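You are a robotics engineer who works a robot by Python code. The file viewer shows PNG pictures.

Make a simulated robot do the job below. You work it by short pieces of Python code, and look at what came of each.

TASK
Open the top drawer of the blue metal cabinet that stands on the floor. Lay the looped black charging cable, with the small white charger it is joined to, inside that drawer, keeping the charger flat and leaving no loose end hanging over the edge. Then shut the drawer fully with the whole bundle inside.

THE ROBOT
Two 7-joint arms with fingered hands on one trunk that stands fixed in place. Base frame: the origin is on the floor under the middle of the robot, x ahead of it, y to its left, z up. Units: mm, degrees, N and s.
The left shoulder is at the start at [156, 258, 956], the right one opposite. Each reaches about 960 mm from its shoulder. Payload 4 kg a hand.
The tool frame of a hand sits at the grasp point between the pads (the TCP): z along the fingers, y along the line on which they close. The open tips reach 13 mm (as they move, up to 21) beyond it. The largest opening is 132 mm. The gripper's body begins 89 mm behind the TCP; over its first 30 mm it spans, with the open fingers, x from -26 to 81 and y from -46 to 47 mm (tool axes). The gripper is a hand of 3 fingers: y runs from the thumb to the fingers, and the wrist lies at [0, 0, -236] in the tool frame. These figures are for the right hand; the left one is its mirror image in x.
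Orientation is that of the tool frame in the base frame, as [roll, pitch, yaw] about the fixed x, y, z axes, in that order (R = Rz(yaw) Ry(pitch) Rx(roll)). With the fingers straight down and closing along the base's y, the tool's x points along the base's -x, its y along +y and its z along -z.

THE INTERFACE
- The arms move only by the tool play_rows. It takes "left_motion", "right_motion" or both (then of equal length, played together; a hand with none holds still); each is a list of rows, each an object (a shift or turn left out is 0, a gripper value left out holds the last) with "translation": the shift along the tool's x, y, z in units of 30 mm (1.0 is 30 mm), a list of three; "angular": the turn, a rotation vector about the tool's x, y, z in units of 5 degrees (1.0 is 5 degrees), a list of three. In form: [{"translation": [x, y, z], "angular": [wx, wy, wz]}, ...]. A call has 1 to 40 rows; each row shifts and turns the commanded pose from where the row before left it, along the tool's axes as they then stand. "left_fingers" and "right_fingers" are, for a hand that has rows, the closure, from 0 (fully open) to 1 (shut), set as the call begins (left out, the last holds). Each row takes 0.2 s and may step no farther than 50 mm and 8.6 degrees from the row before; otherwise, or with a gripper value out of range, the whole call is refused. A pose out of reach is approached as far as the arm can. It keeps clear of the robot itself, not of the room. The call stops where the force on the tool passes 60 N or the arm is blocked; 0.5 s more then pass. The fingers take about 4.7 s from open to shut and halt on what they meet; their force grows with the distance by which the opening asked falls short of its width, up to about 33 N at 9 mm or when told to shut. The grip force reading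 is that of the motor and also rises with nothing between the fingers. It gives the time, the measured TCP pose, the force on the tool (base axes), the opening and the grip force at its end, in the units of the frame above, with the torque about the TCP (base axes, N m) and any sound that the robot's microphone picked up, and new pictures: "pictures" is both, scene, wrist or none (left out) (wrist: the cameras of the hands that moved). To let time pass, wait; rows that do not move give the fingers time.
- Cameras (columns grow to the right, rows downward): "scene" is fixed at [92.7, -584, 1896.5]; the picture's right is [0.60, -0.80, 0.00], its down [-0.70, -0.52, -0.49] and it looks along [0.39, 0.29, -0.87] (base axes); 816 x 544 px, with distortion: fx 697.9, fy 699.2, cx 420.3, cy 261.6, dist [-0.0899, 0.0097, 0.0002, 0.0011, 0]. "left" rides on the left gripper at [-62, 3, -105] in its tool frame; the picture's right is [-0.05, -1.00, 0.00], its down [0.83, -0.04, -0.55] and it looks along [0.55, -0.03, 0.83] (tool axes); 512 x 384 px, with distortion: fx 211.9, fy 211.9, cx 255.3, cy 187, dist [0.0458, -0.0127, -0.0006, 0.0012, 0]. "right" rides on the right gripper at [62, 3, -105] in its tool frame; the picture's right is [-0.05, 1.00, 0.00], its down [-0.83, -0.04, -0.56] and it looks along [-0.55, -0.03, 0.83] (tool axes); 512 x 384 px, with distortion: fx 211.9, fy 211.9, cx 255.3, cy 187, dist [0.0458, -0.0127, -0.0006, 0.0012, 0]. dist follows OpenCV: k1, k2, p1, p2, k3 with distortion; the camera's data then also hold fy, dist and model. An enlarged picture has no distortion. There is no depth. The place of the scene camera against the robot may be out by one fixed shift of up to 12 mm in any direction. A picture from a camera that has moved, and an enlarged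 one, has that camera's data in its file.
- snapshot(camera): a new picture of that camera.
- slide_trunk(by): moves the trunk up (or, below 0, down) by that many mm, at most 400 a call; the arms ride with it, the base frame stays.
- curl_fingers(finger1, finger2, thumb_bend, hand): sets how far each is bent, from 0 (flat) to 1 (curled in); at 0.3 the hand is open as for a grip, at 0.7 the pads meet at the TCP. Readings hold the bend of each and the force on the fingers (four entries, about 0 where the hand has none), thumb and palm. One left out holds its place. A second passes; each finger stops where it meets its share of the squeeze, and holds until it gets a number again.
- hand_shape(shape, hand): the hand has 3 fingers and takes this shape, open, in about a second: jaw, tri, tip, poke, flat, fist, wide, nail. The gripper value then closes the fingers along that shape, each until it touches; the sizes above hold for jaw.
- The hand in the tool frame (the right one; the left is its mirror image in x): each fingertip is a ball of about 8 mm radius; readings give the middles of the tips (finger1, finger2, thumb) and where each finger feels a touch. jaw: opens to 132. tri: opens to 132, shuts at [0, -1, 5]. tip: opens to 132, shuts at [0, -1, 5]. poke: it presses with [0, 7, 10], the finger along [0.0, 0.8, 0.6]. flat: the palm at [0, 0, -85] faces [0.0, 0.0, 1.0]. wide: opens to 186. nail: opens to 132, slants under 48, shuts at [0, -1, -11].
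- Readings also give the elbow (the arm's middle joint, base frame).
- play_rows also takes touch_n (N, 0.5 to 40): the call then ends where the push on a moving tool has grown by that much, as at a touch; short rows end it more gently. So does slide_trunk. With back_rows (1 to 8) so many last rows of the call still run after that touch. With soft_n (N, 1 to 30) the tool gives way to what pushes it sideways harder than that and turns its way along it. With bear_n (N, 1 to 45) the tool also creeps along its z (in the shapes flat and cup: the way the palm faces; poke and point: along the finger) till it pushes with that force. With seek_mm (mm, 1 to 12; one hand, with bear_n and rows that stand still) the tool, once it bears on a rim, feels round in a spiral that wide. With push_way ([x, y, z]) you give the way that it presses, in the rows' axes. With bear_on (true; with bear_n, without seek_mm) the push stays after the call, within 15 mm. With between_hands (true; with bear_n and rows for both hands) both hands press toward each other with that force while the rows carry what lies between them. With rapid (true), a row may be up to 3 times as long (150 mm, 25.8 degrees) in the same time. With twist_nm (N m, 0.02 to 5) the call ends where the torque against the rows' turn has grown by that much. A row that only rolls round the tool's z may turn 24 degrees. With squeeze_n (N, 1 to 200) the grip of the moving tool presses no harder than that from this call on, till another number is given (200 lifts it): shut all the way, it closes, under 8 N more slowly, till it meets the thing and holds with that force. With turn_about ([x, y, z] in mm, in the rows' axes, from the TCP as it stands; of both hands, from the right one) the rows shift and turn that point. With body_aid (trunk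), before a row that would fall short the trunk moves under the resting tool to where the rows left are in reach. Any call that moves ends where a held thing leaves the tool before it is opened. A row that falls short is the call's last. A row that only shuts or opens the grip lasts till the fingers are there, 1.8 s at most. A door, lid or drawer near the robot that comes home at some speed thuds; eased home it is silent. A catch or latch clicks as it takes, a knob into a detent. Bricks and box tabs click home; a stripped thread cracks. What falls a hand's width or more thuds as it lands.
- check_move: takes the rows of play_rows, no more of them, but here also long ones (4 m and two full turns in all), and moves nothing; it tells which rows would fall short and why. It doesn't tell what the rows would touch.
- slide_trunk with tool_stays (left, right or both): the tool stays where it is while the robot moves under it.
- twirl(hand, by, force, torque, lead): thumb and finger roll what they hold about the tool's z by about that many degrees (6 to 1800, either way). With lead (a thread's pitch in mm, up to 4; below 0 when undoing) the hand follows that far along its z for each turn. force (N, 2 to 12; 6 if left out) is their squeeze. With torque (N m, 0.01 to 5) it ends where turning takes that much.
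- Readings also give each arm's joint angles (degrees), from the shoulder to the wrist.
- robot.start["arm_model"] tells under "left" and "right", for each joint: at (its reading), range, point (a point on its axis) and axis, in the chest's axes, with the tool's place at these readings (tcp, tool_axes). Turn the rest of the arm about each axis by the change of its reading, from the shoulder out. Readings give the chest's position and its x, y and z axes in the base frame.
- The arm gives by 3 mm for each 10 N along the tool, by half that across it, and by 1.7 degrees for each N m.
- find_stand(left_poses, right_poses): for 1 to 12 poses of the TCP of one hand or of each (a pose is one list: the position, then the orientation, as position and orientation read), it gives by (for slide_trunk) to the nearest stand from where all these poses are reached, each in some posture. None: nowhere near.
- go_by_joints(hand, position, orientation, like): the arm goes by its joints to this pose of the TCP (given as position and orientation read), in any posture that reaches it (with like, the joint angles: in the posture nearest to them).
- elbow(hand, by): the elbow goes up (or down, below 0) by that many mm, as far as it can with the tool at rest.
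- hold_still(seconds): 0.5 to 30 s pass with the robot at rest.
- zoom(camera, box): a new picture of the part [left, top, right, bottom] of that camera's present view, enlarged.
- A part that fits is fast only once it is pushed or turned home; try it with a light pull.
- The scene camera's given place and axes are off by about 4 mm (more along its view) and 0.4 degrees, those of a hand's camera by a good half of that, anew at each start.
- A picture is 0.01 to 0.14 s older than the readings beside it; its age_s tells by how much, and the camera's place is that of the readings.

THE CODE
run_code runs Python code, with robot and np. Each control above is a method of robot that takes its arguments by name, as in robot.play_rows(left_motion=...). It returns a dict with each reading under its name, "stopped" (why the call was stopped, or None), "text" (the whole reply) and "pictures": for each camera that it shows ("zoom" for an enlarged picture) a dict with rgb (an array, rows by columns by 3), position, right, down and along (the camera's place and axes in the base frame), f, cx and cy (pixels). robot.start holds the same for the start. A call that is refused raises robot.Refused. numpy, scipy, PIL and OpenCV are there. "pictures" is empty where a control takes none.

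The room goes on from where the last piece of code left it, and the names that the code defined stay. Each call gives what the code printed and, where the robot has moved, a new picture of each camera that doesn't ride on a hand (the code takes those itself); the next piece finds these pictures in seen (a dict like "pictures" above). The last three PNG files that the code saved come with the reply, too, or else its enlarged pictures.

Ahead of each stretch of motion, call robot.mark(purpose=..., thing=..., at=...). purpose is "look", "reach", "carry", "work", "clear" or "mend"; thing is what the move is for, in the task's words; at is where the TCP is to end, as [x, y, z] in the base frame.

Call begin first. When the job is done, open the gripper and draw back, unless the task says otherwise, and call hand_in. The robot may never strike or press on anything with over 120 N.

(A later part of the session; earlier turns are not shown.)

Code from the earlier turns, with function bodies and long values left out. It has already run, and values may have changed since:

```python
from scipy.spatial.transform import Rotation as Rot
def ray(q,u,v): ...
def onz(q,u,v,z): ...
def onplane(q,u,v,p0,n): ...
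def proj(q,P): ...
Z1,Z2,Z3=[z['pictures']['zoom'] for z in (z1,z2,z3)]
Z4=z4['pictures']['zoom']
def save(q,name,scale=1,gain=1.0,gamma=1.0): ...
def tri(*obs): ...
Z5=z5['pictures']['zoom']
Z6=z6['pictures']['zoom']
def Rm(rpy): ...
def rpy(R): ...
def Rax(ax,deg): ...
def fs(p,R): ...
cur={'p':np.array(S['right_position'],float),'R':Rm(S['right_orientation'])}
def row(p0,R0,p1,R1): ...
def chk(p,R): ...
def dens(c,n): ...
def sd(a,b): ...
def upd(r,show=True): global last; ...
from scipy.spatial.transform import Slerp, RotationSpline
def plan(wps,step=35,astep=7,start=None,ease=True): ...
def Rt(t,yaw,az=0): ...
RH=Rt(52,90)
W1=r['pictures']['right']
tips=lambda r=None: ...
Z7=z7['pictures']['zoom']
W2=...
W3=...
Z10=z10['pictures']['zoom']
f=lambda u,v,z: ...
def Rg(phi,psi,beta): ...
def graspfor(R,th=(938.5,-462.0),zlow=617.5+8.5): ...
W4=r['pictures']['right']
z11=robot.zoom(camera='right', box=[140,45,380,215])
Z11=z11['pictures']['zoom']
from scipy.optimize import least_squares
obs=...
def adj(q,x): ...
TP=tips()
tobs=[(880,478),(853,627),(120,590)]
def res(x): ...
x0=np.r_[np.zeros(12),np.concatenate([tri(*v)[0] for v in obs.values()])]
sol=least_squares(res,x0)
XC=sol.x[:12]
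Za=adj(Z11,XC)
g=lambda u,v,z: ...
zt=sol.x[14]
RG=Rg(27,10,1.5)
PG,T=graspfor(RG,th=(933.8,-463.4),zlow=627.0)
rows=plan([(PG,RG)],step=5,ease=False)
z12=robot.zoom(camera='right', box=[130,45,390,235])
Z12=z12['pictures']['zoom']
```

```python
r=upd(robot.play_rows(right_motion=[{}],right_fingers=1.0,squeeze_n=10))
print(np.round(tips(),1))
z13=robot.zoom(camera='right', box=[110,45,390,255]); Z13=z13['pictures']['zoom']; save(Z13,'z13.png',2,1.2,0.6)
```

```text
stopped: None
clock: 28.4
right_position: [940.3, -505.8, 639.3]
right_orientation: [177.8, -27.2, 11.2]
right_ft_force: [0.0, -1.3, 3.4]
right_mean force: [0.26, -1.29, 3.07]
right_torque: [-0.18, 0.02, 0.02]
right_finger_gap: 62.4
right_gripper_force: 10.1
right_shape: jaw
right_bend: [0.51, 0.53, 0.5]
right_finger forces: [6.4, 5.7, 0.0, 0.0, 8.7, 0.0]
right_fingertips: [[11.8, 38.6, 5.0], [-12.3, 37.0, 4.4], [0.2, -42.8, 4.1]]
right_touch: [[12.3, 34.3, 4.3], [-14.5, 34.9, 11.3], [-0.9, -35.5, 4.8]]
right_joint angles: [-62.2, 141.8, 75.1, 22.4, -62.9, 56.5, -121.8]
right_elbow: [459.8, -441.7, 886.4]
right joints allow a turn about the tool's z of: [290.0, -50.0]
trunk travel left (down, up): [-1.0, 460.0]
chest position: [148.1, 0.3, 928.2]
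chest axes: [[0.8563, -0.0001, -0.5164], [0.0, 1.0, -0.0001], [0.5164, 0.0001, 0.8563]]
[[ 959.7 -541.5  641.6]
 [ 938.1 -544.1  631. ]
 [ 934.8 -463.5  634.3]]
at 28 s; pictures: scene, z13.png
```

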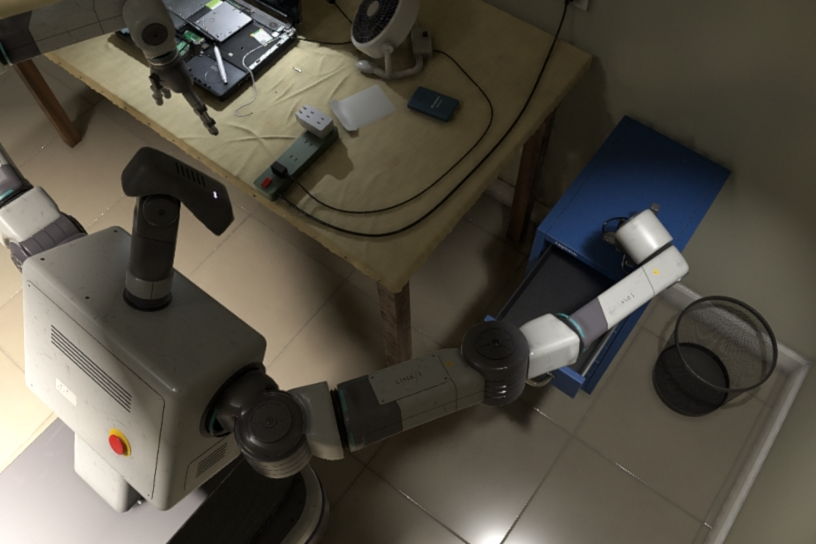

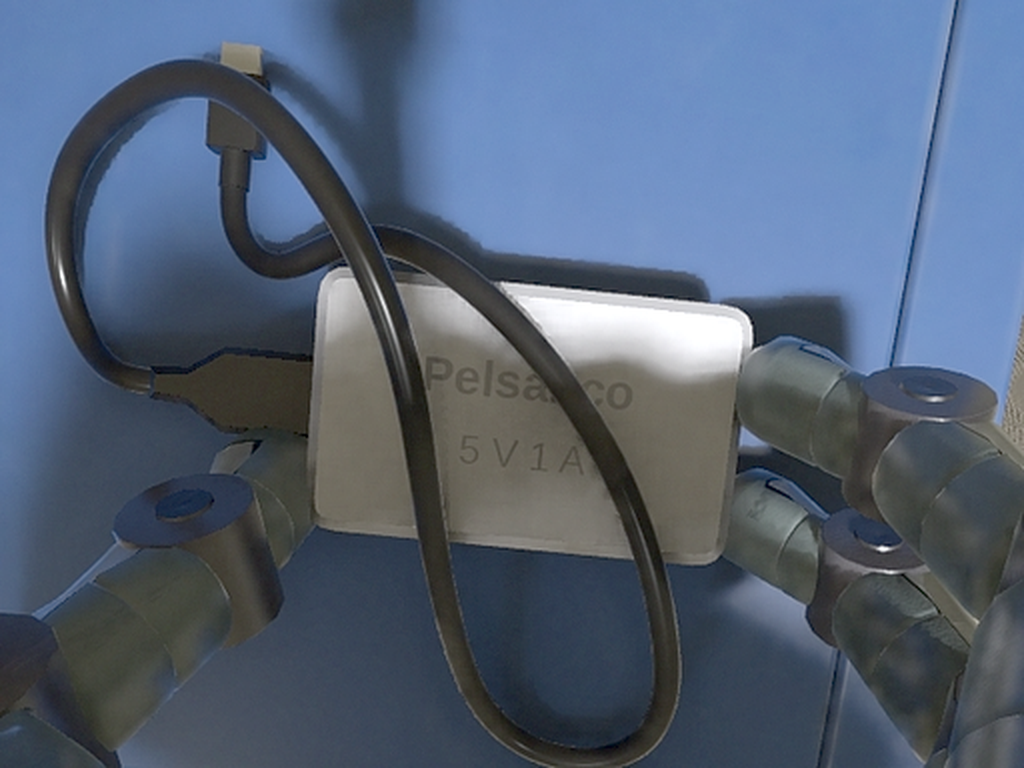

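```python
PGm=cur['p'].copy(); RGm=cur['R'].copy()
robot.mark(purpose='carry',thing='white charger with its cable',at=[765,-468,538])
r=upd(robot.play_rows(right_motion=plan([(PGm+[-10,3,45],RGm)],step=9),pictures='wrist'))
W5=r['pictures']['right']; save(W5,'w5.png',2,1.2,0.7)
z14=robot.zoom(camera='scene', box=[570,180,700,290]); Z14=z14['pictures']['zoom']; save(Z14,'z14.png',1.2,1.3,0.7)
```

```text
stopped: None
clock: 31.0
right_position: [927.5, -501.1, 683.1]
right_orientation: [178.1, -27.2, 11.1]
right_ft_force: [-0.4, 0.0, -0.8]
right_torque: [0.01, 0.01, -0.01]
right_finger_gap: 62.1
right_gripper_force: 9.8
right_shape: jaw
right_bend: [0.51, 0.53, 0.5]
right_finger forces: [6.2, 3.1, 0.0, 0.1, 10.0, 0.0]
right_fingertips: [[11.8, 38.6, 5.0], [-12.7, 36.4, 4.9], [0.2, -42.8, 4.1]]
right_touch: [[12.4, 32.7, 5.7], [-11.3, 30.1, 6.1], [0.4, -36.2, 4.5]]
right_joint angles: [-55.5, 136.4, 72.2, 32.8, -65.6, 58.2, -115.9]
right_elbow: [442.0, -468.5, 919.8]
right joints allow a turn about the tool's z of: [290.0, -50.0]
trunk travel left (down, up): [-1.0, 460.0]
chest position: [148.6, -0.0, 928.1]
chest axes: [[0.856, 0.0001, -0.5169], [0.0, 1.0, 0.0002], [0.5169, -0.0002, 0.856]]
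at 31 s; pictures: scene, w5.png, z14.png
```

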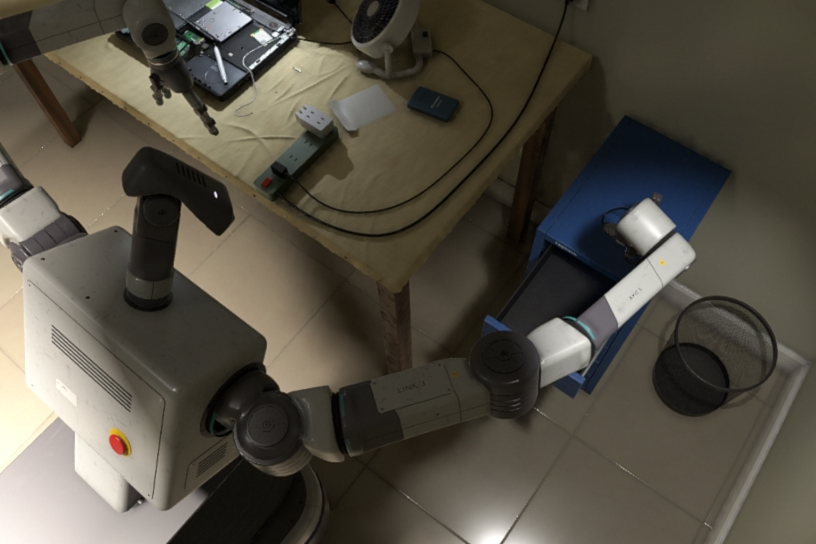

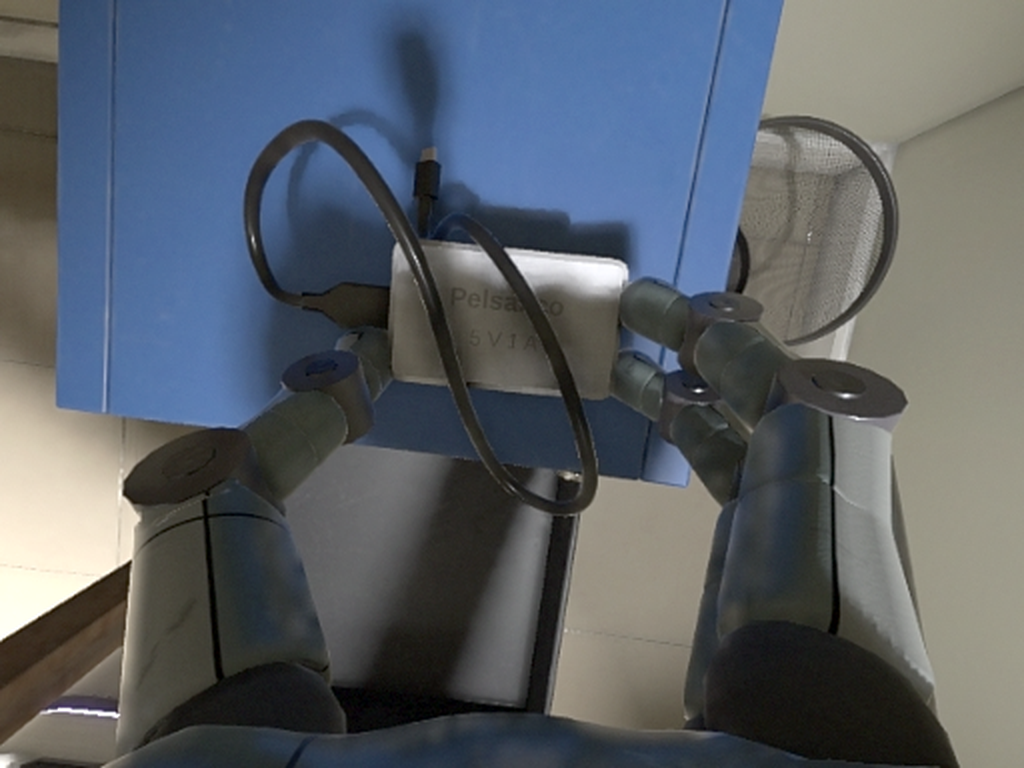

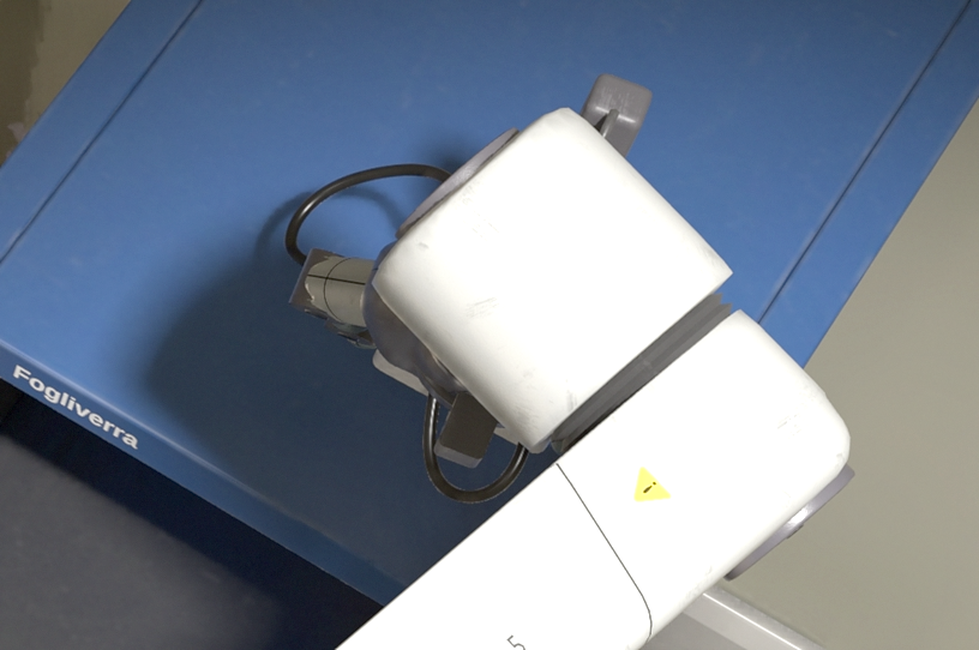

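```python
def intool(q,u,v,xt,p,R): return np.round(R.T@(onplane(q,u,v,p+xt*R[:,0],R[:,0])-p),1)
print('knuckle outer edges',intool(W5,122/2,485/2,11,cur['p'],cur['R']),intool(W5,908/2,405/2,23,cur['p'],cur['R']))
wps=[(np.array([800,-463,680.]),RGm),(np.array([778,-458,640.]),RGm),(np.array([776,-458,580.]),RGm)]
rows=plan(wps,step=17)
c=robot.check_move(right_motion=rows+[row(*wps[-1],np.array([760,-458,525.]),RGm)]); print(len(rows),c['text'])
assert 'every row' in c['text']
robot.mark(purpose='carry',thing='white charger with its cable',at=[762,-458,538])
r=upd(robot.play_rows(right_motion=rows,pictures='wrist'))
W6=r['pictures']['right']; save(W6,'w6.png',2,1.3,0.6)
z15=robot.zoom(camera='scene', box=[470,220,660,400]); Z15=z15['pictures']['zoom']; save(Z15,'z15.png',1.2,1.3,0.6)
```

```text
knuckle outer edges [ 11.  -60.5 -54.2] [ 23.   58.9 -56.3]
17 every row is in reach
right fingertips at the last pose, as now bent (base frame): [[780.0, -494.0, 527.0], [759.0, -496.0, 516.0], [755.0, -417.0, 520.0]]
stopped: None
clock: 35.5
right_position: [777.1, -457.6, 577.3]
right_orientation: [178.1, -27.2, 11.1]
right_ft_force: [0.2, -0.1, -1.1]
right_torque: [0.0, 0.01, -0.01]
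right_finger_gap: 62.1
right_gripper_force: 10.2
right_shape: jaw
right_bend: [0.51, 0.53, 0.5]
right_finger forces: [6.4, 3.3, 0.0, 0.0, 10.2, 0.1]
right_fingertips: [[12.6, 39.5, 6.2], [-12.7, 36.4, 4.9], [0.2, -42.8, 4.1]]
right_touch: [[11.9, 32.7, 6.6], [-11.4, 30.5, 5.4], [0.4, -36.2, 5.3]]
right_joint angles: [-49.4, 111.3, 59.6, 80.9, -84.8, 42.3, -89.5]
right_elbow: [323.3, -565.9, 923.1]
right joints allow a turn about the tool's z of: [260.0, -80.0]
trunk travel left (down, up): [-1.0, 460.0]
chest position: [147.8, -0.1, 928.6]
chest axes: [[0.8568, 0.0002, -0.5157], [0.0, 1.0, 0.0003], [0.5157, -0.0003, 0.8568]]
at 36 s; pictures: scene, w6.png, z15.png
```

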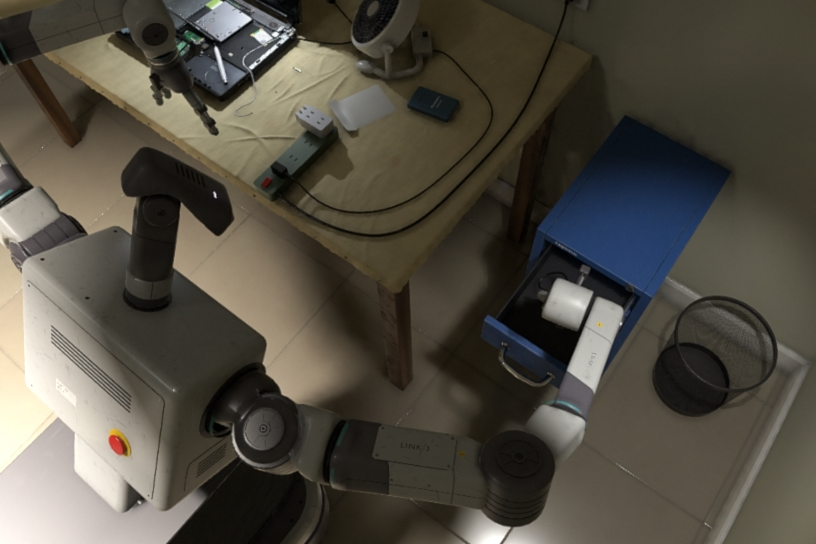

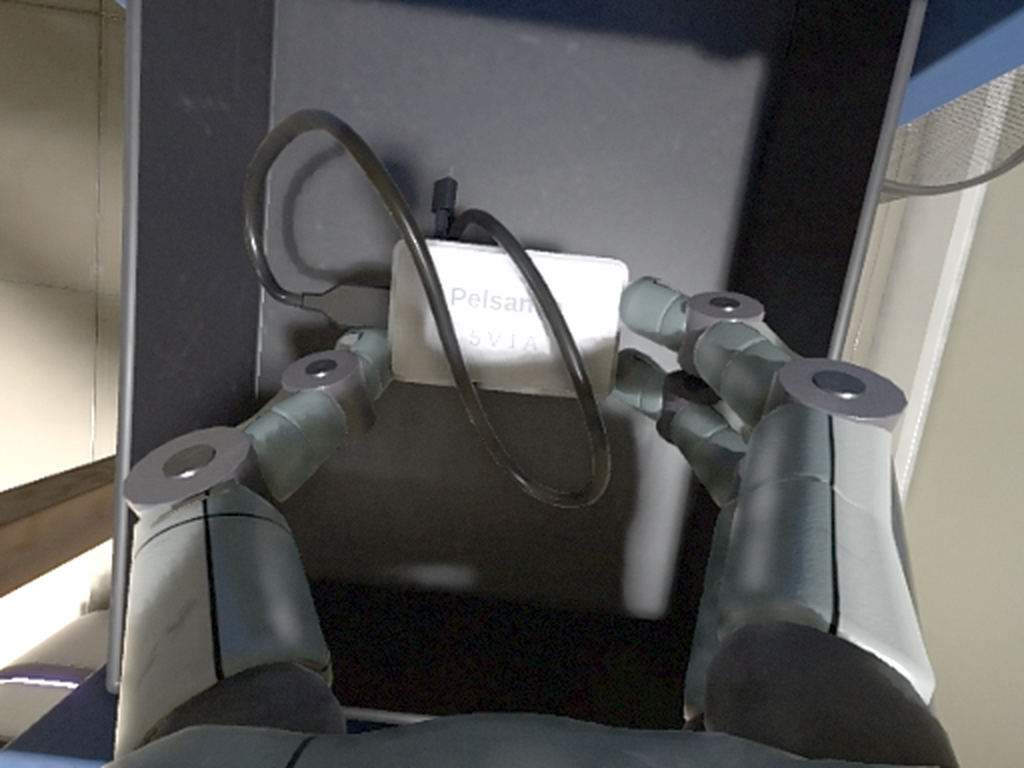

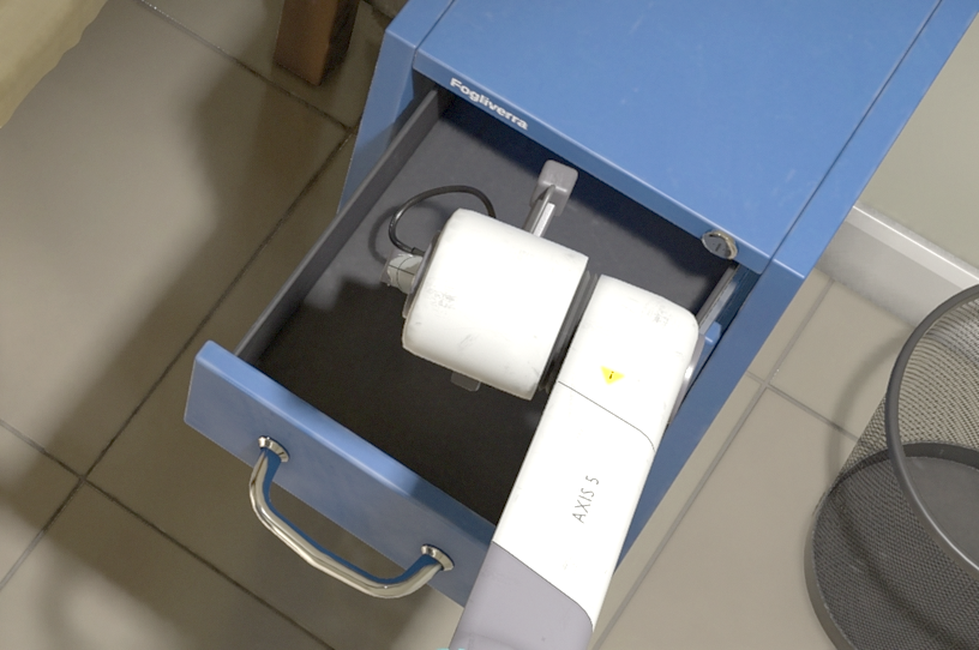

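```python
Wa=adj(W6,XC)
print('floor',[np.round(onplane(Wa,u/2,v/2,np.array([0,-353.,0]),np.array([0,1.,0])),1) for u,v in [(272,60),(258,380)]])
print('walls',[np.round(onz(Wa,u/2,v/2,578),1) for u,v in [(140,100),(133,400),(888,100),(843,300)]])
p0=cur['p'].copy()
rows=plan([(np.array([754,-468,526.]),RGm)],step=4,ease=False)
robot.mark(purpose='carry',thing='white charger with its cable',at=[757,-467,533])
r=upd(robot.play_rows(right_motion=rows,touch_n=2.5,pictures='wrist'))
W7=r['pictures']['right']; save(W7,'w7.png',2,1.3,0.6)
```

```text
floor [array([ 874.2, -353. ,  516.5]), array([ 746.4, -353. ,  513.7])]
walls [array([ 829.4, -355.3,  578. ]), array([ 749.2, -355.6,  578. ]), array([ 855.2, -549.2,  578. ]), array([ 803.5, -549.9,  578. ])]
stopped: stopped in row 15 (right hand): the force on the tool changed by as much as was asked; the commanded pose now lies on the row's line, as far along as the tool got
clock: 39.1
right_position: [756.6, -466.2, 535.2]
right_orientation: [177.6, -27.2, 11.4]
right_ft_force: [-0.8, -0.1, 1.2]
right_torque: [-0.08, 0.02, -0.05]
right_finger_gap: 62.1
right_gripper_force: 10.3
right_shape: jaw
right_bend: [0.52, 0.53, 0.5]
right_finger forces: [6.8, 3.9, 0.1, 0.0, 9.8, 0.1]
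right_fingertips: [[11.6, 40.1, 5.1], [-12.7, 36.4, 4.9], [0.2, -42.8, 4.1]]
right_touch: [[12.3, 32.7, 4.7], [-13.4, 32.3, 9.3], [-1.4, -35.8, 4.5]]
right_joint angles: [-49.5, 110.8, 53.0, 81.8, -84.8, 35.5, -89.2]
right_elbow: [322.1, -565.5, 918.6]
right joints allow a turn about the tool's z of: [260.0, -80.0]
trunk travel left (down, up): [-2.0, 460.0]
chest position: [146.3, -0.6, 928.6]
chest axes: [[0.8574, 0.0001, -0.5147], [0.0001, 1.0, 0.0003], [0.5147, -0.0003, 0.8574]]
stopped in row 15 (right hand): the force on the tool changed by as much as was asked; the commanded pose now lies on the row's line, as far along as the tool got
at 39 s; pictures: scene, w7.png
```

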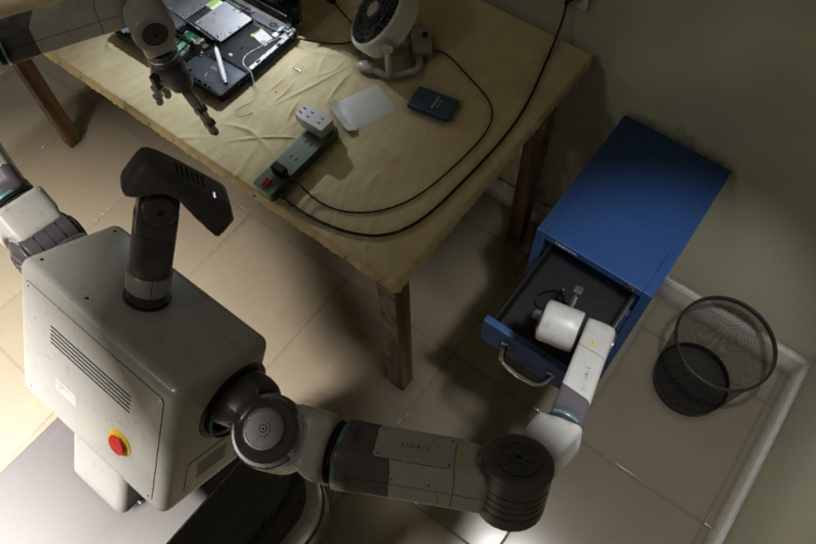

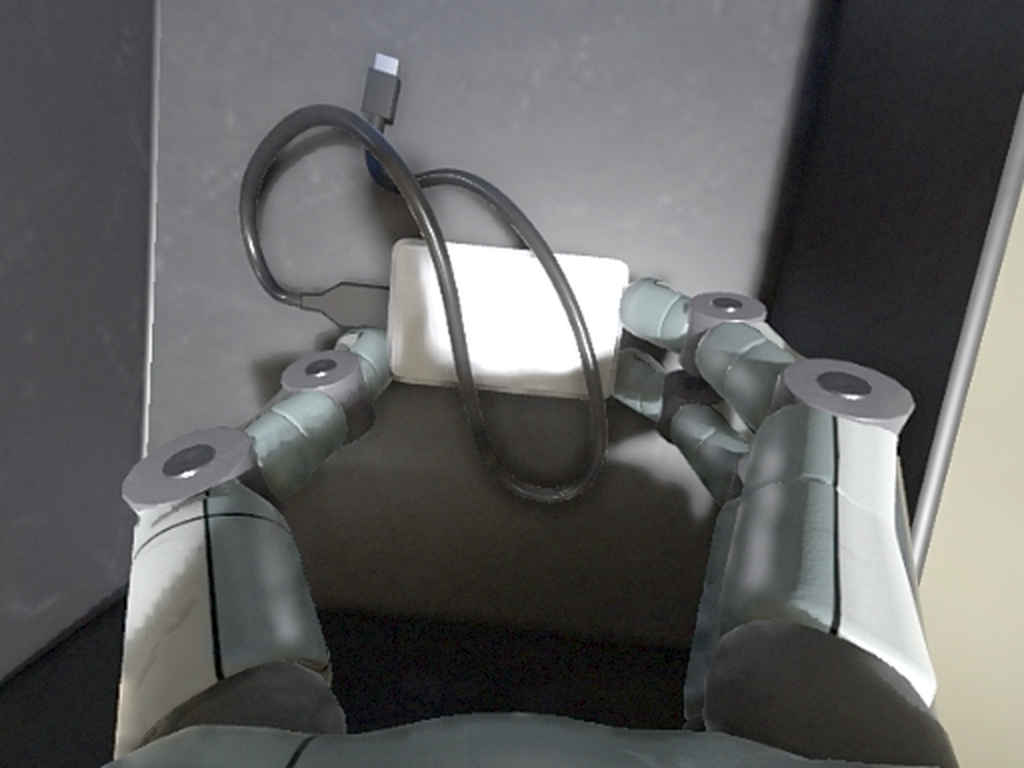

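```python
up=np.array([728,-463,635.])
robot.mark(purpose='clear',thing='white charger with its cable',at=up.tolist())
r=upd(robot.play_rows(right_motion=[{}],right_fingers=1-80/132),False); print(r['stopped'],r['right_finger_gap'],r['right_finger forces'],r['right_ft_force'])
assert r['right_finger_gap']>72
r=upd(robot.play_rows(right_motion=plan([(up,RGm)],step=17),pictures='wrist'))
W8=r['pictures']['right']; save(W8,'w8.png',2,1.1,0.6)
```

```text
None 79.0 [0.1, 0.0, 0.0, 0.0, 0.1, 0.0] [0.5, 1.2, 0.1]
stopped: None
clock: 42.4
right_position: [727.8, -464.3, 635.0]
right_orientation: [177.6, -27.4, 11.3]
right_ft_force: [0.3, -0.6, 0.0]
right_torque: [-0.01, -0.03, -0.01]
right_finger_gap: 78.9
right_gripper_force: 0.1
right_shape: jaw
right_bend: [0.46, 0.46, 0.46]
right_finger forces: [0.1, 0.0, 0.1, 0.0, 0.0, 0.1]
right_fingertips: [[11.9, 48.3, 5.5], [-12.0, 47.5, 5.5], [0.2, -49.2, 3.8]]
right_joint angles: [-35.0, 101.2, 53.7, 93.1, -89.8, 49.8, -86.6]
right_elbow: [266.7, -586.7, 930.6]
right joints allow a turn about the tool's z of: [250.0, -80.0]
trunk travel left (down, up): [-2.0, 460.0]
chest position: [146.2, -0.6, 928.6]
chest axes: [[0.8574, 0.0002, -0.5146], [0.0, 1.0, 0.0003], [0.5146, -0.0003, 0.8574]]
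at 42 s; pictures: scene, w8.png
```

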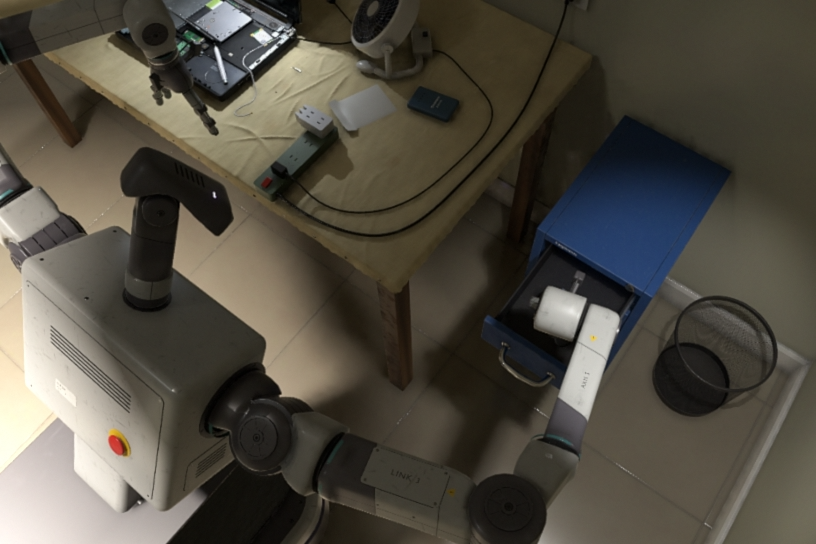

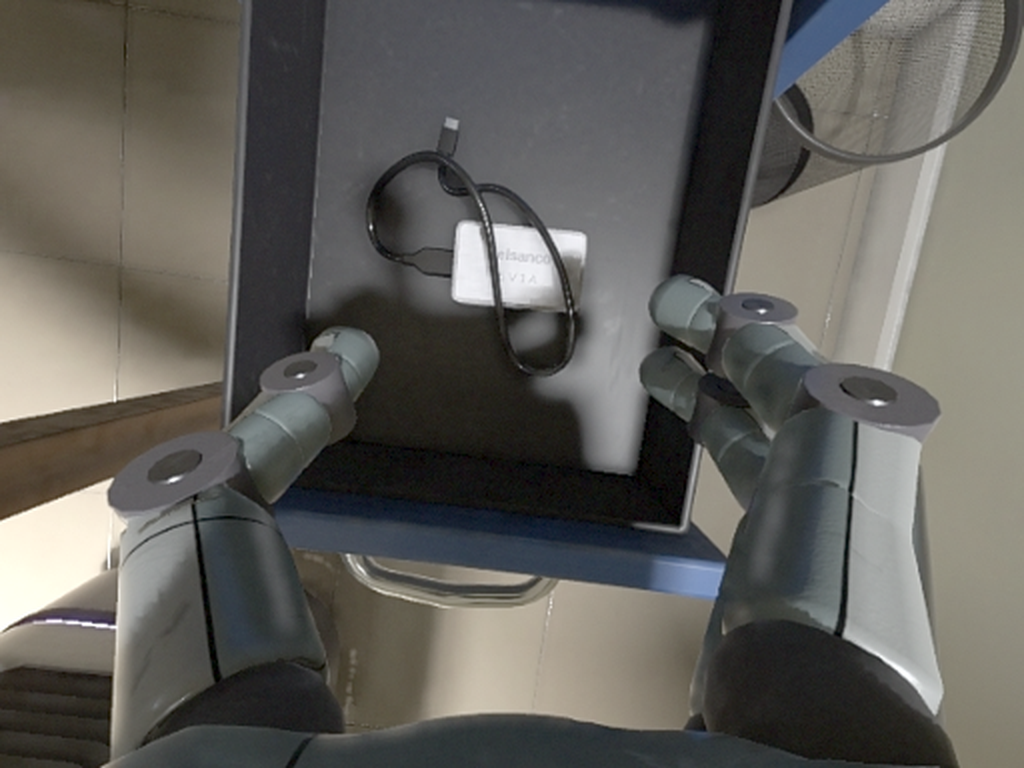

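```python
Wa=adj(W8,XC)
print('handle',onz(Wa,448/2,596/2,553))
H2=np.array([602,-451,553.])
pre2=H2-45*RH[:,2]
sl=Slerp([0,1],Rot.from_matrix([cur['R'],RH]))
wps=[(np.array([660,-459,652.]),sl(0.35).as_matrix()),(np.array([585,-453,635.]),sl(0.75).as_matrix()),(pre2,RH)]
rows=plan(wps,step=25,astep=7.5)
G2=H2-1*RH[:,2]
c=robot.check_move(right_motion=rows+[row(pre2,RH,G2,RH),row(G2,RH,G2+[240,0,0],RH)]); print(len(rows),c['text'])
assert 'every row' in c['text']
robot.mark(purpose='reach',thing='top drawer handle',at=G2.tolist())
r=upd(robot.play_rows(right_motion=rows,right_fingers=0.74,pictures='wrist'))
W9=r['pictures']['right']; save(W9,'w9.png',2,1.1,0.6); print(proj(adj(W9,XC),H2)*2)
z16=robot.zoom(camera='scene', box=[470,220,660,400]); Z16=z16['pictures']['zoom']; save(Z16,'z16.png',1.5,1.3,0.6)
```

```text
handle [ 597.13201639 -453.27629526  553.        ]
16 every row is in reach
right fingertips at the last pose, as now bent (base frame): [[815.0, -463.0, 511.0], [815.0, -439.0, 511.0], [874.0, -452.0, 588.0]]
stopped: None
clock: 45.9
right_position: [565.5, -451.4, 581.7]
right_orientation: [-128.5, 0.0, -90.3]
right_ft_force: [0.5, -0.4, 0.2]
right_torque: [0.01, 0.0, -0.03]
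right_finger_gap: 36.7
right_gripper_force: 0.0
right_shape: jaw
right_bend: [0.6, 0.6, 0.59]
right_finger forces: [0.0, 0.0, 0.0, 0.0, 0.1, 0.1]
right_fingertips: [[12.0, 25.8, 4.8], [-12.4, 24.5, 4.4], [0.7, -27.1, 3.6]]
right_joint angles: [-27.2, 49.2, 42.5, 127.8, -129.0, 35.1, 12.1]
right_elbow: [12.3, -530.6, 780.4]
right joints allow a turn about the tool's z of: [180.0, -220.0]
trunk travel left (down, up): [-2.0, 460.0]
chest position: [145.9, -0.1, 929.7]
chest axes: [[0.858, 0.0001, -0.5136], [0.0, 1.0, 0.0001], [0.5136, -0.0001, 0.858]]
[[508.31310471 298.07517306]]
at 46 s; pictures: scene, w9.png, z16.png
```

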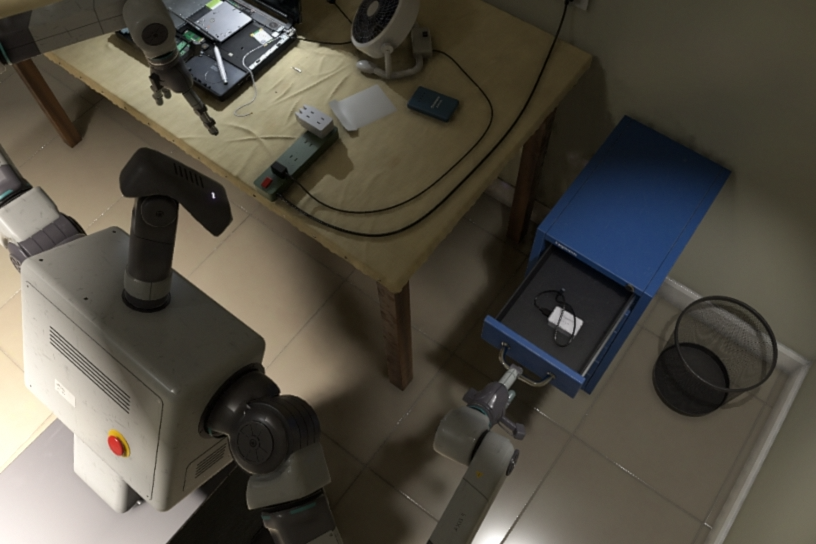

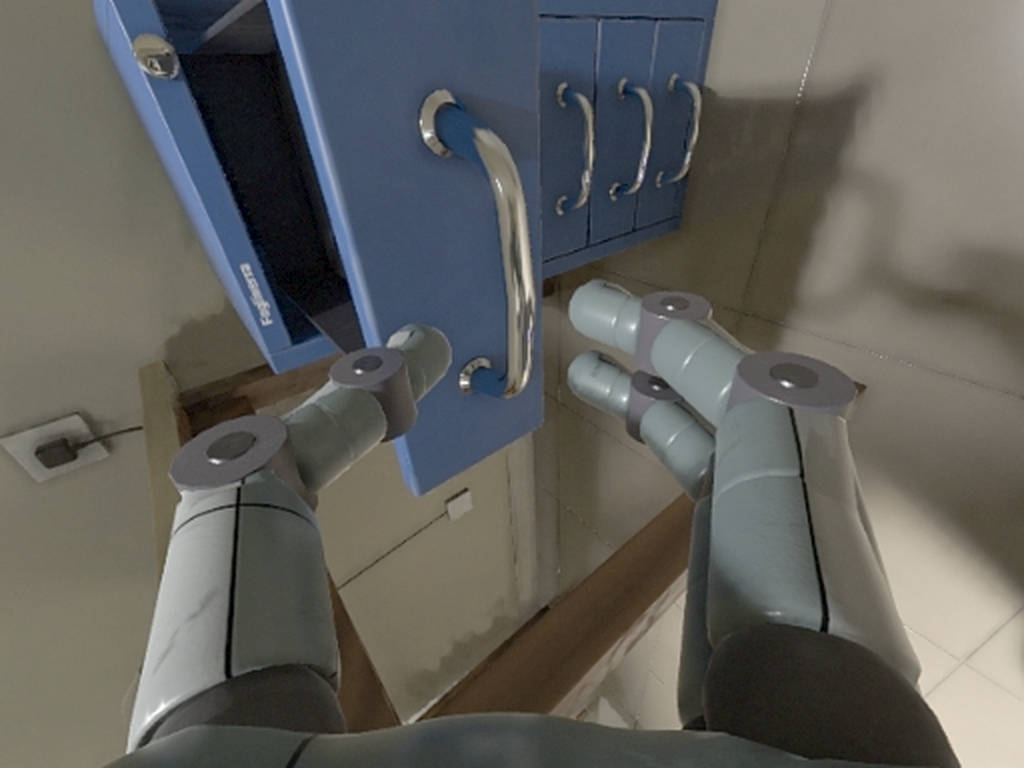

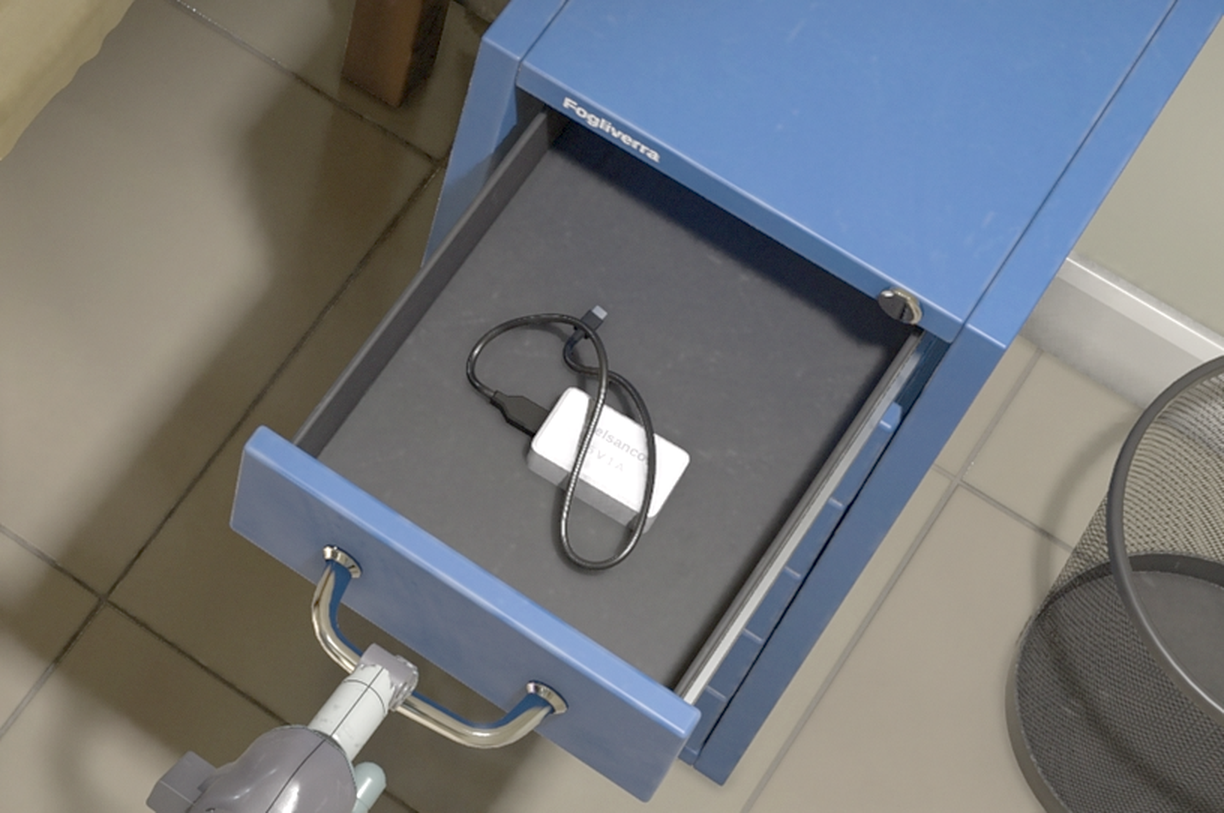

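```python
H2=np.array([598,-451.5,550.5]); G2=H2-1*RH[:,2]
robot.mark(purpose='reach',thing='top drawer handle',at=G2.tolist())
r=upd(robot.play_rows(right_motion=plan([(G2,RH)],step=14)),False); print(r['stopped'],r['right_position'],r['right_ft_force'])
r=upd(robot.play_rows(right_motion=[{}],right_fingers=1.0,squeeze_n=20))
if r['stopped'] is None and r['right_finger_gap']>2 and r['right_finger forces'][4]>4:
    G3=cur['p'].copy()
    robot.mark(purpose='work',thing='top drawer',at=(G3+[235,0,0]).tolist())
    r=upd(robot.play_rows(right_motion=plan([(G3+[212,0,0],cur['R'])],step=16),soft_n=8,pictures='wrist'))
    W10=r['pictures']['right']; save(W10,'w10.png',2,1.1,0.6)
```

```text
None [598.3, -450.5, 551.0] [-0.6, -1.1, -0.4]
stopped: None
clock: 49.9
right_position: [598.0, -451.1, 549.6]
right_orientation: [-128.1, -0.1, -89.9]
right_ft_force: [1.9, 1.1, 0.4]
right_mean force: [0.31, -0.01, -0.07]
right_torque: [0.02, 0.03, 0.01]
right_finger_gap: 7.1
right_gripper_force: 20.5
right_shape: jaw
right_bend: [0.7, 0.7, 0.67]
right_finger forces: [7.8, 8.1, 0.0, 0.1, 15.2, 0.0]
right_fingertips: [[11.8, 8.3, 4.3], [-11.6, 8.2, 5.3], [0.1, -12.9, 2.6]]
right_touch: [[11.2, 2.8, 2.5], [-10.9, 3.2, 2.3], [-1.0, -5.0, 0.8]]
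right_joint angles: [-18.6, 53.8, 32.1, 121.2, -134.0, 32.5, 16.0]
right_elbow: [50.3, -540.0, 770.7]
right joints allow a turn about the tool's z of: [180.0, -230.0]
trunk travel left (down, up): [-2.0, 460.0]
chest position: [146.2, -0.8, 930.1]
chest axes: [[0.8587, 0.0004, -0.5125], [-0.0002, 1.0, 0.0004], [0.5125, -0.0002, 0.8587]]
stopped: stopped in row 4 (right hand): the held thing left the tool; the commanded pose is now the measured one
clock: 51.2
right_position: [619.0, -449.7, 548.7]
right_orientation: [-127.9, 0.0, -90.0]
right_ft_force: [-0.4, -1.1, -4.0]
right_torque: [-0.02, -0.07, 0.02]
right_finger_gap: 0.1
right_gripper_force: 19.6
right_shape: jaw
right_bend: [0.73, 0.73, 0.72]
right_finger forces: [0.1, 0.1, 0.1, 0.1, 0.0, 0.0]
right_fingertips: [[12.7, 2.1, 2.8], [-11.3, 2.0, 4.6], [-0.2, -2.2, -0.1]]
right_joint angles: [-12.7, 55.8, 27.7, 118.5, -134.9, 33.4, 17.2]
right_elbow: [72.7, -546.7, 763.6]
right joints allow a turn about the tool's z of: [170.0, -240.0]
trunk travel left (down, up): [-3.0, 459.0]
chest position: [146.0, -1.0, 930.2]
chest axes: [[0.8589, 0.0005, -0.5122], [-0.0002, 1.0, 0.0005], [0.5122, -0.0003, 0.8589]]
stopped in row 4 (right hand): the held thing left the tool; the commanded pose is now the measured one
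at 51 s; pictures: scene, w10.png
```

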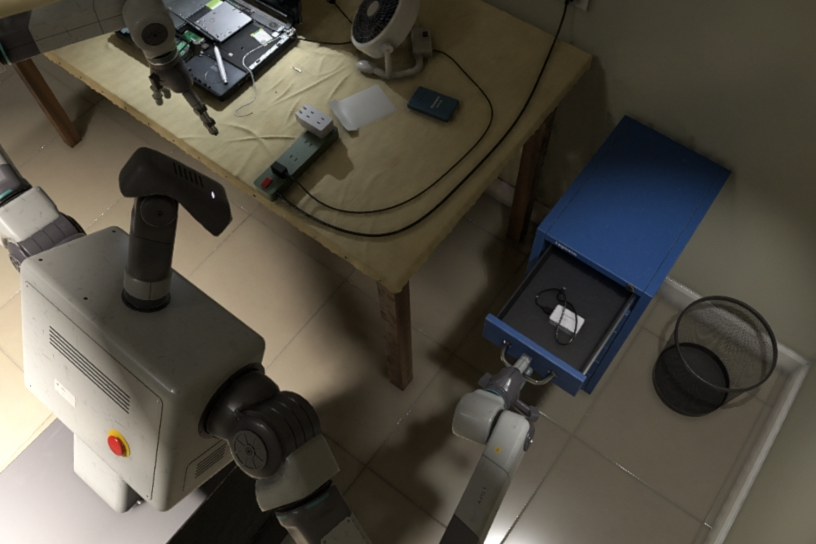

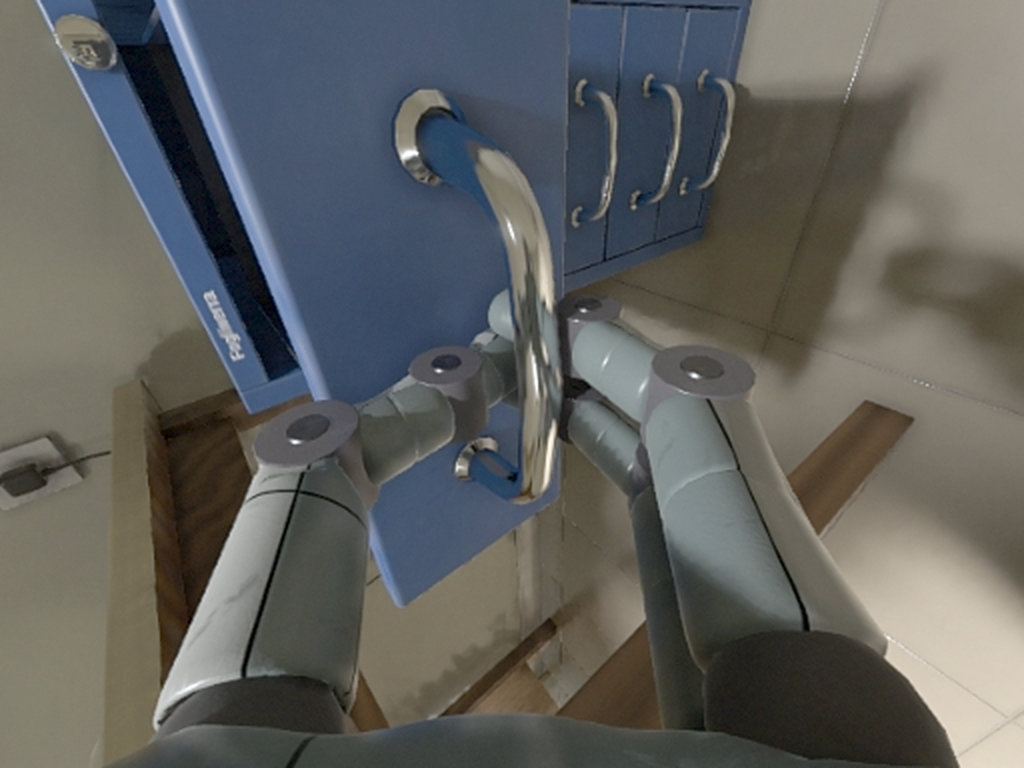

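```python
p0=cur['p'].copy()
robot.mark(purpose='work',thing='top drawer',at=[863,-451,543])
rows=plan([(np.array([640,-450.5,543.]),RH),(np.array([838,-451,543.]),RH)],step=15)
c=robot.check_move(right_motion=rows); print(c['text']); assert 'every row' in c['text']
r=upd(robot.play_rows(right_motion=rows,soft_n=5,pictures='wrist'))
W11=r['pictures']['right']; save(W11,'w11.png',2,1.1,0.6)
z17=robot.zoom(camera='scene', box=[520,220,670,340]); Z17=z17['pictures']['zoom']; save(Z17,'z17.png',1.2,1.3,0.6)
```

```text
every row is in reach
right fingertips at the last pose, as now bent (base frame): [[840.0, -464.0, 539.0], [841.0, -440.0, 539.0], [840.0, -452.0, 544.0]]
stopped: None
clock: 55.1
right_position: [838.2, -451.7, 542.6]
right_orientation: [-128.1, -0.1, -89.9]
right_ft_force: [-2.4, -0.1, 0.0]
right_torque: [0.01, -0.02, -0.01]
right_finger_gap: 0.1
right_gripper_force: 9.8
right_shape: jaw
right_bend: [0.72, 0.72, 0.74]
right_finger forces: [0.0, 0.0, 0.0, 0.0, 0.0, 0.0]
right_fingertips: [[12.4, 3.4, 4.2], [-12.0, 2.2, 4.8], [0.0, -3.2, 1.3]]
right_joint angles: [48.5, 47.7, -12.6, 81.1, -133.1, 40.4, 2.6]
right_elbow: [275.9, -501.9, 697.7]
right joints allow a turn about the tool's z of: [220.0, -200.0]
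trunk travel left (down, up): [-3.0, 459.0]
chest position: [146.6, -0.6, 930.1]
chest axes: [[0.8585, 0.0001, -0.5128], [0.0, 1.0, 0.0001], [0.5128, -0.0001, 0.8585]]
at 55 s; pictures: scene, w11.png, z17.png
```

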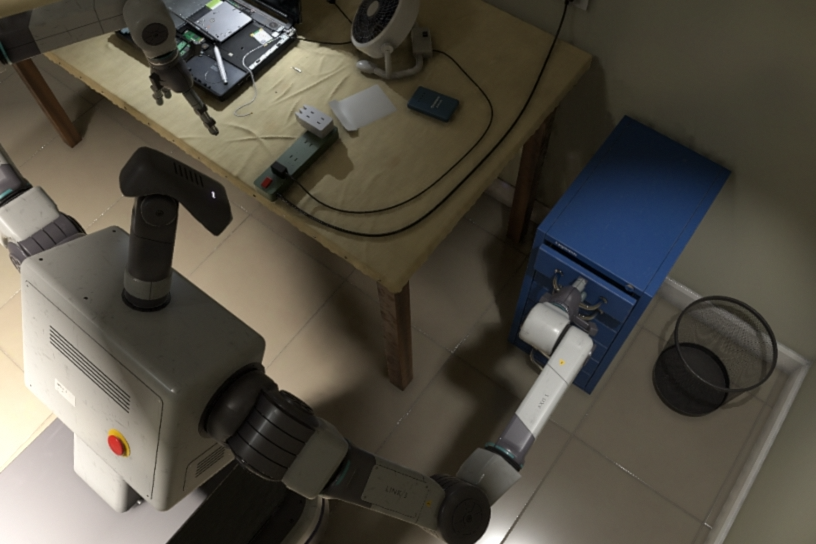

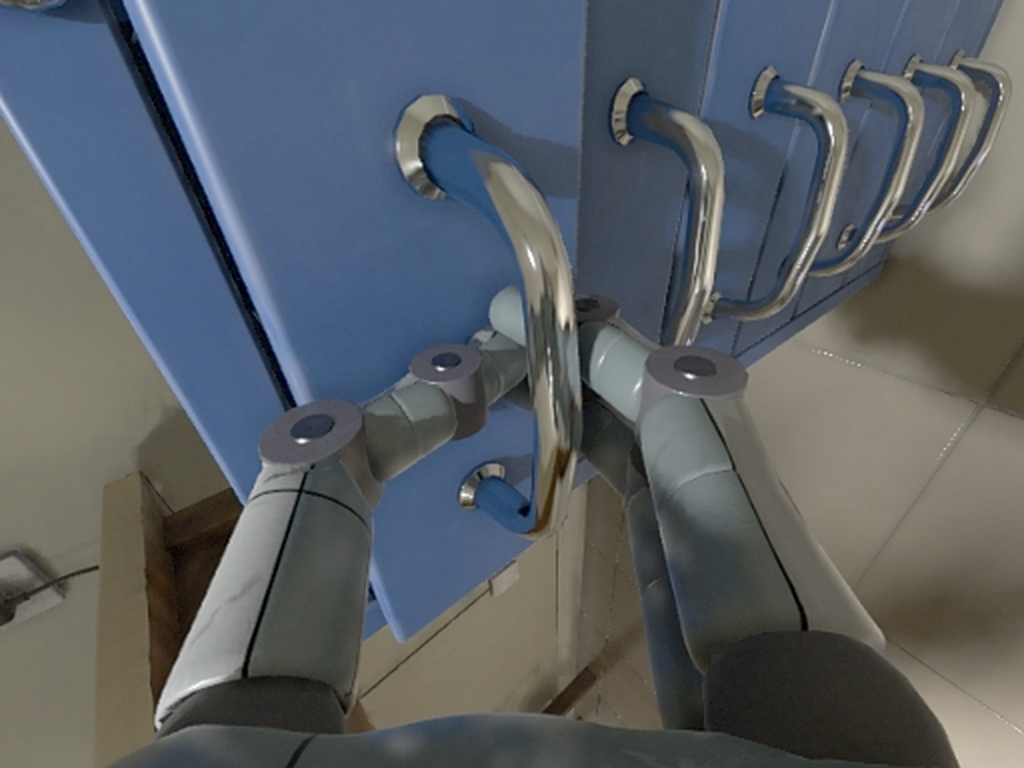

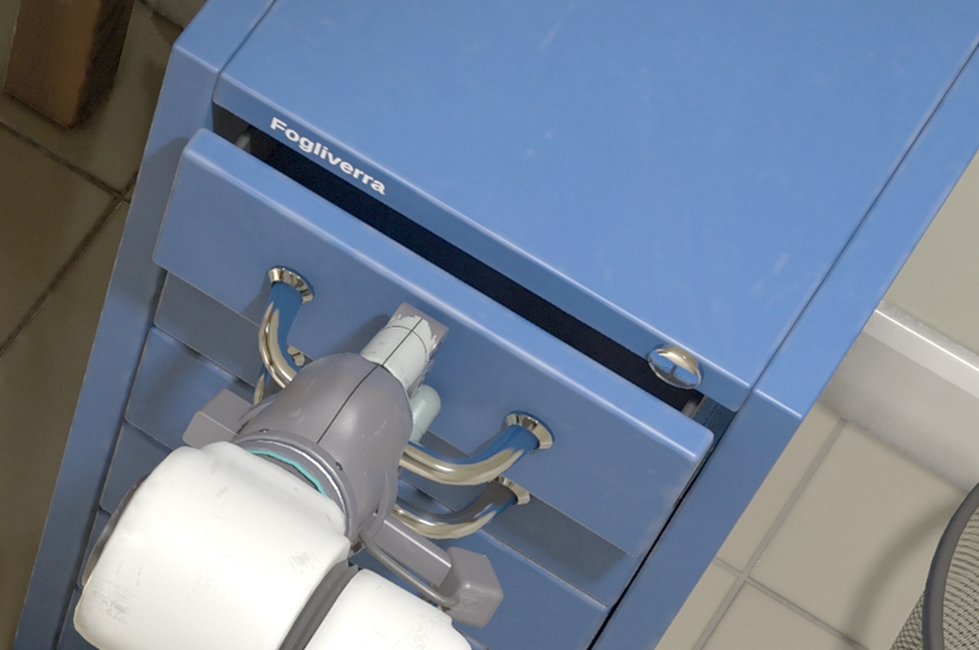

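```python
robot.mark(purpose='work',thing='top drawer',at=[865,-451,542])
r=upd(robot.play_rows(right_motion=plan([(np.array([873,-451.5,542.]),RH)],step=3,ease=False),touch_n=10,pictures='wrist'))
W12=r['pictures']['right']; save(W12,'w12.png',2,1.1,0.6)
z18=robot.zoom(camera='scene', box=[520,230,660,340]); Z18=z18['pictures']['zoom']; save(Z18,'z18.png',1,1.0,1.0)
```

```text
stopped: stopped in row 12 (right hand): the force on the tool changed by as much as was asked; the commanded pose now lies on the row's line, as far along as the tool got
clock: 58.0
right_position: [864.3, -451.2, 541.7]
right_orientation: [-128.3, 0.0, -89.8]
right_ft_force: [-5.9, -0.1, -0.1]
right_torque: [0.0, 0.05, 0.02]
right_finger_gap: 0.1
right_gripper_force: 5.0
right_shape: jaw
right_bend: [0.72, 0.72, 0.73]
right_finger forces: [0.1, 0.0, 0.1, 0.1, 0.1, 0.0]
right_fingertips: [[11.8, 2.4, 4.4], [-12.0, 2.2, 4.8], [0.1, -1.6, -0.6]]
right_joint angles: [53.9, 44.7, -14.7, 74.9, -132.7, 40.3, -1.0]
right_elbow: [303.4, -490.3, 697.0]
right joints allow a turn about the tool's z of: [220.0, -260.0]
trunk travel left (down, up): [-3.0, 459.0]
chest position: [146.5, -0.6, 930.1]
chest axes: [[0.8586, 0.0001, -0.5127], [-0.0001, 1.0, 0.0001], [0.5127, 0.0, 0.8586]]
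heard: click
stopped in row 12 (right hand): the force on the tool changed by as much as was asked; the commanded pose now lies on the row's line, as far along as the tool got
at 58 s; pictures: scene, w12.png, z18.png
```

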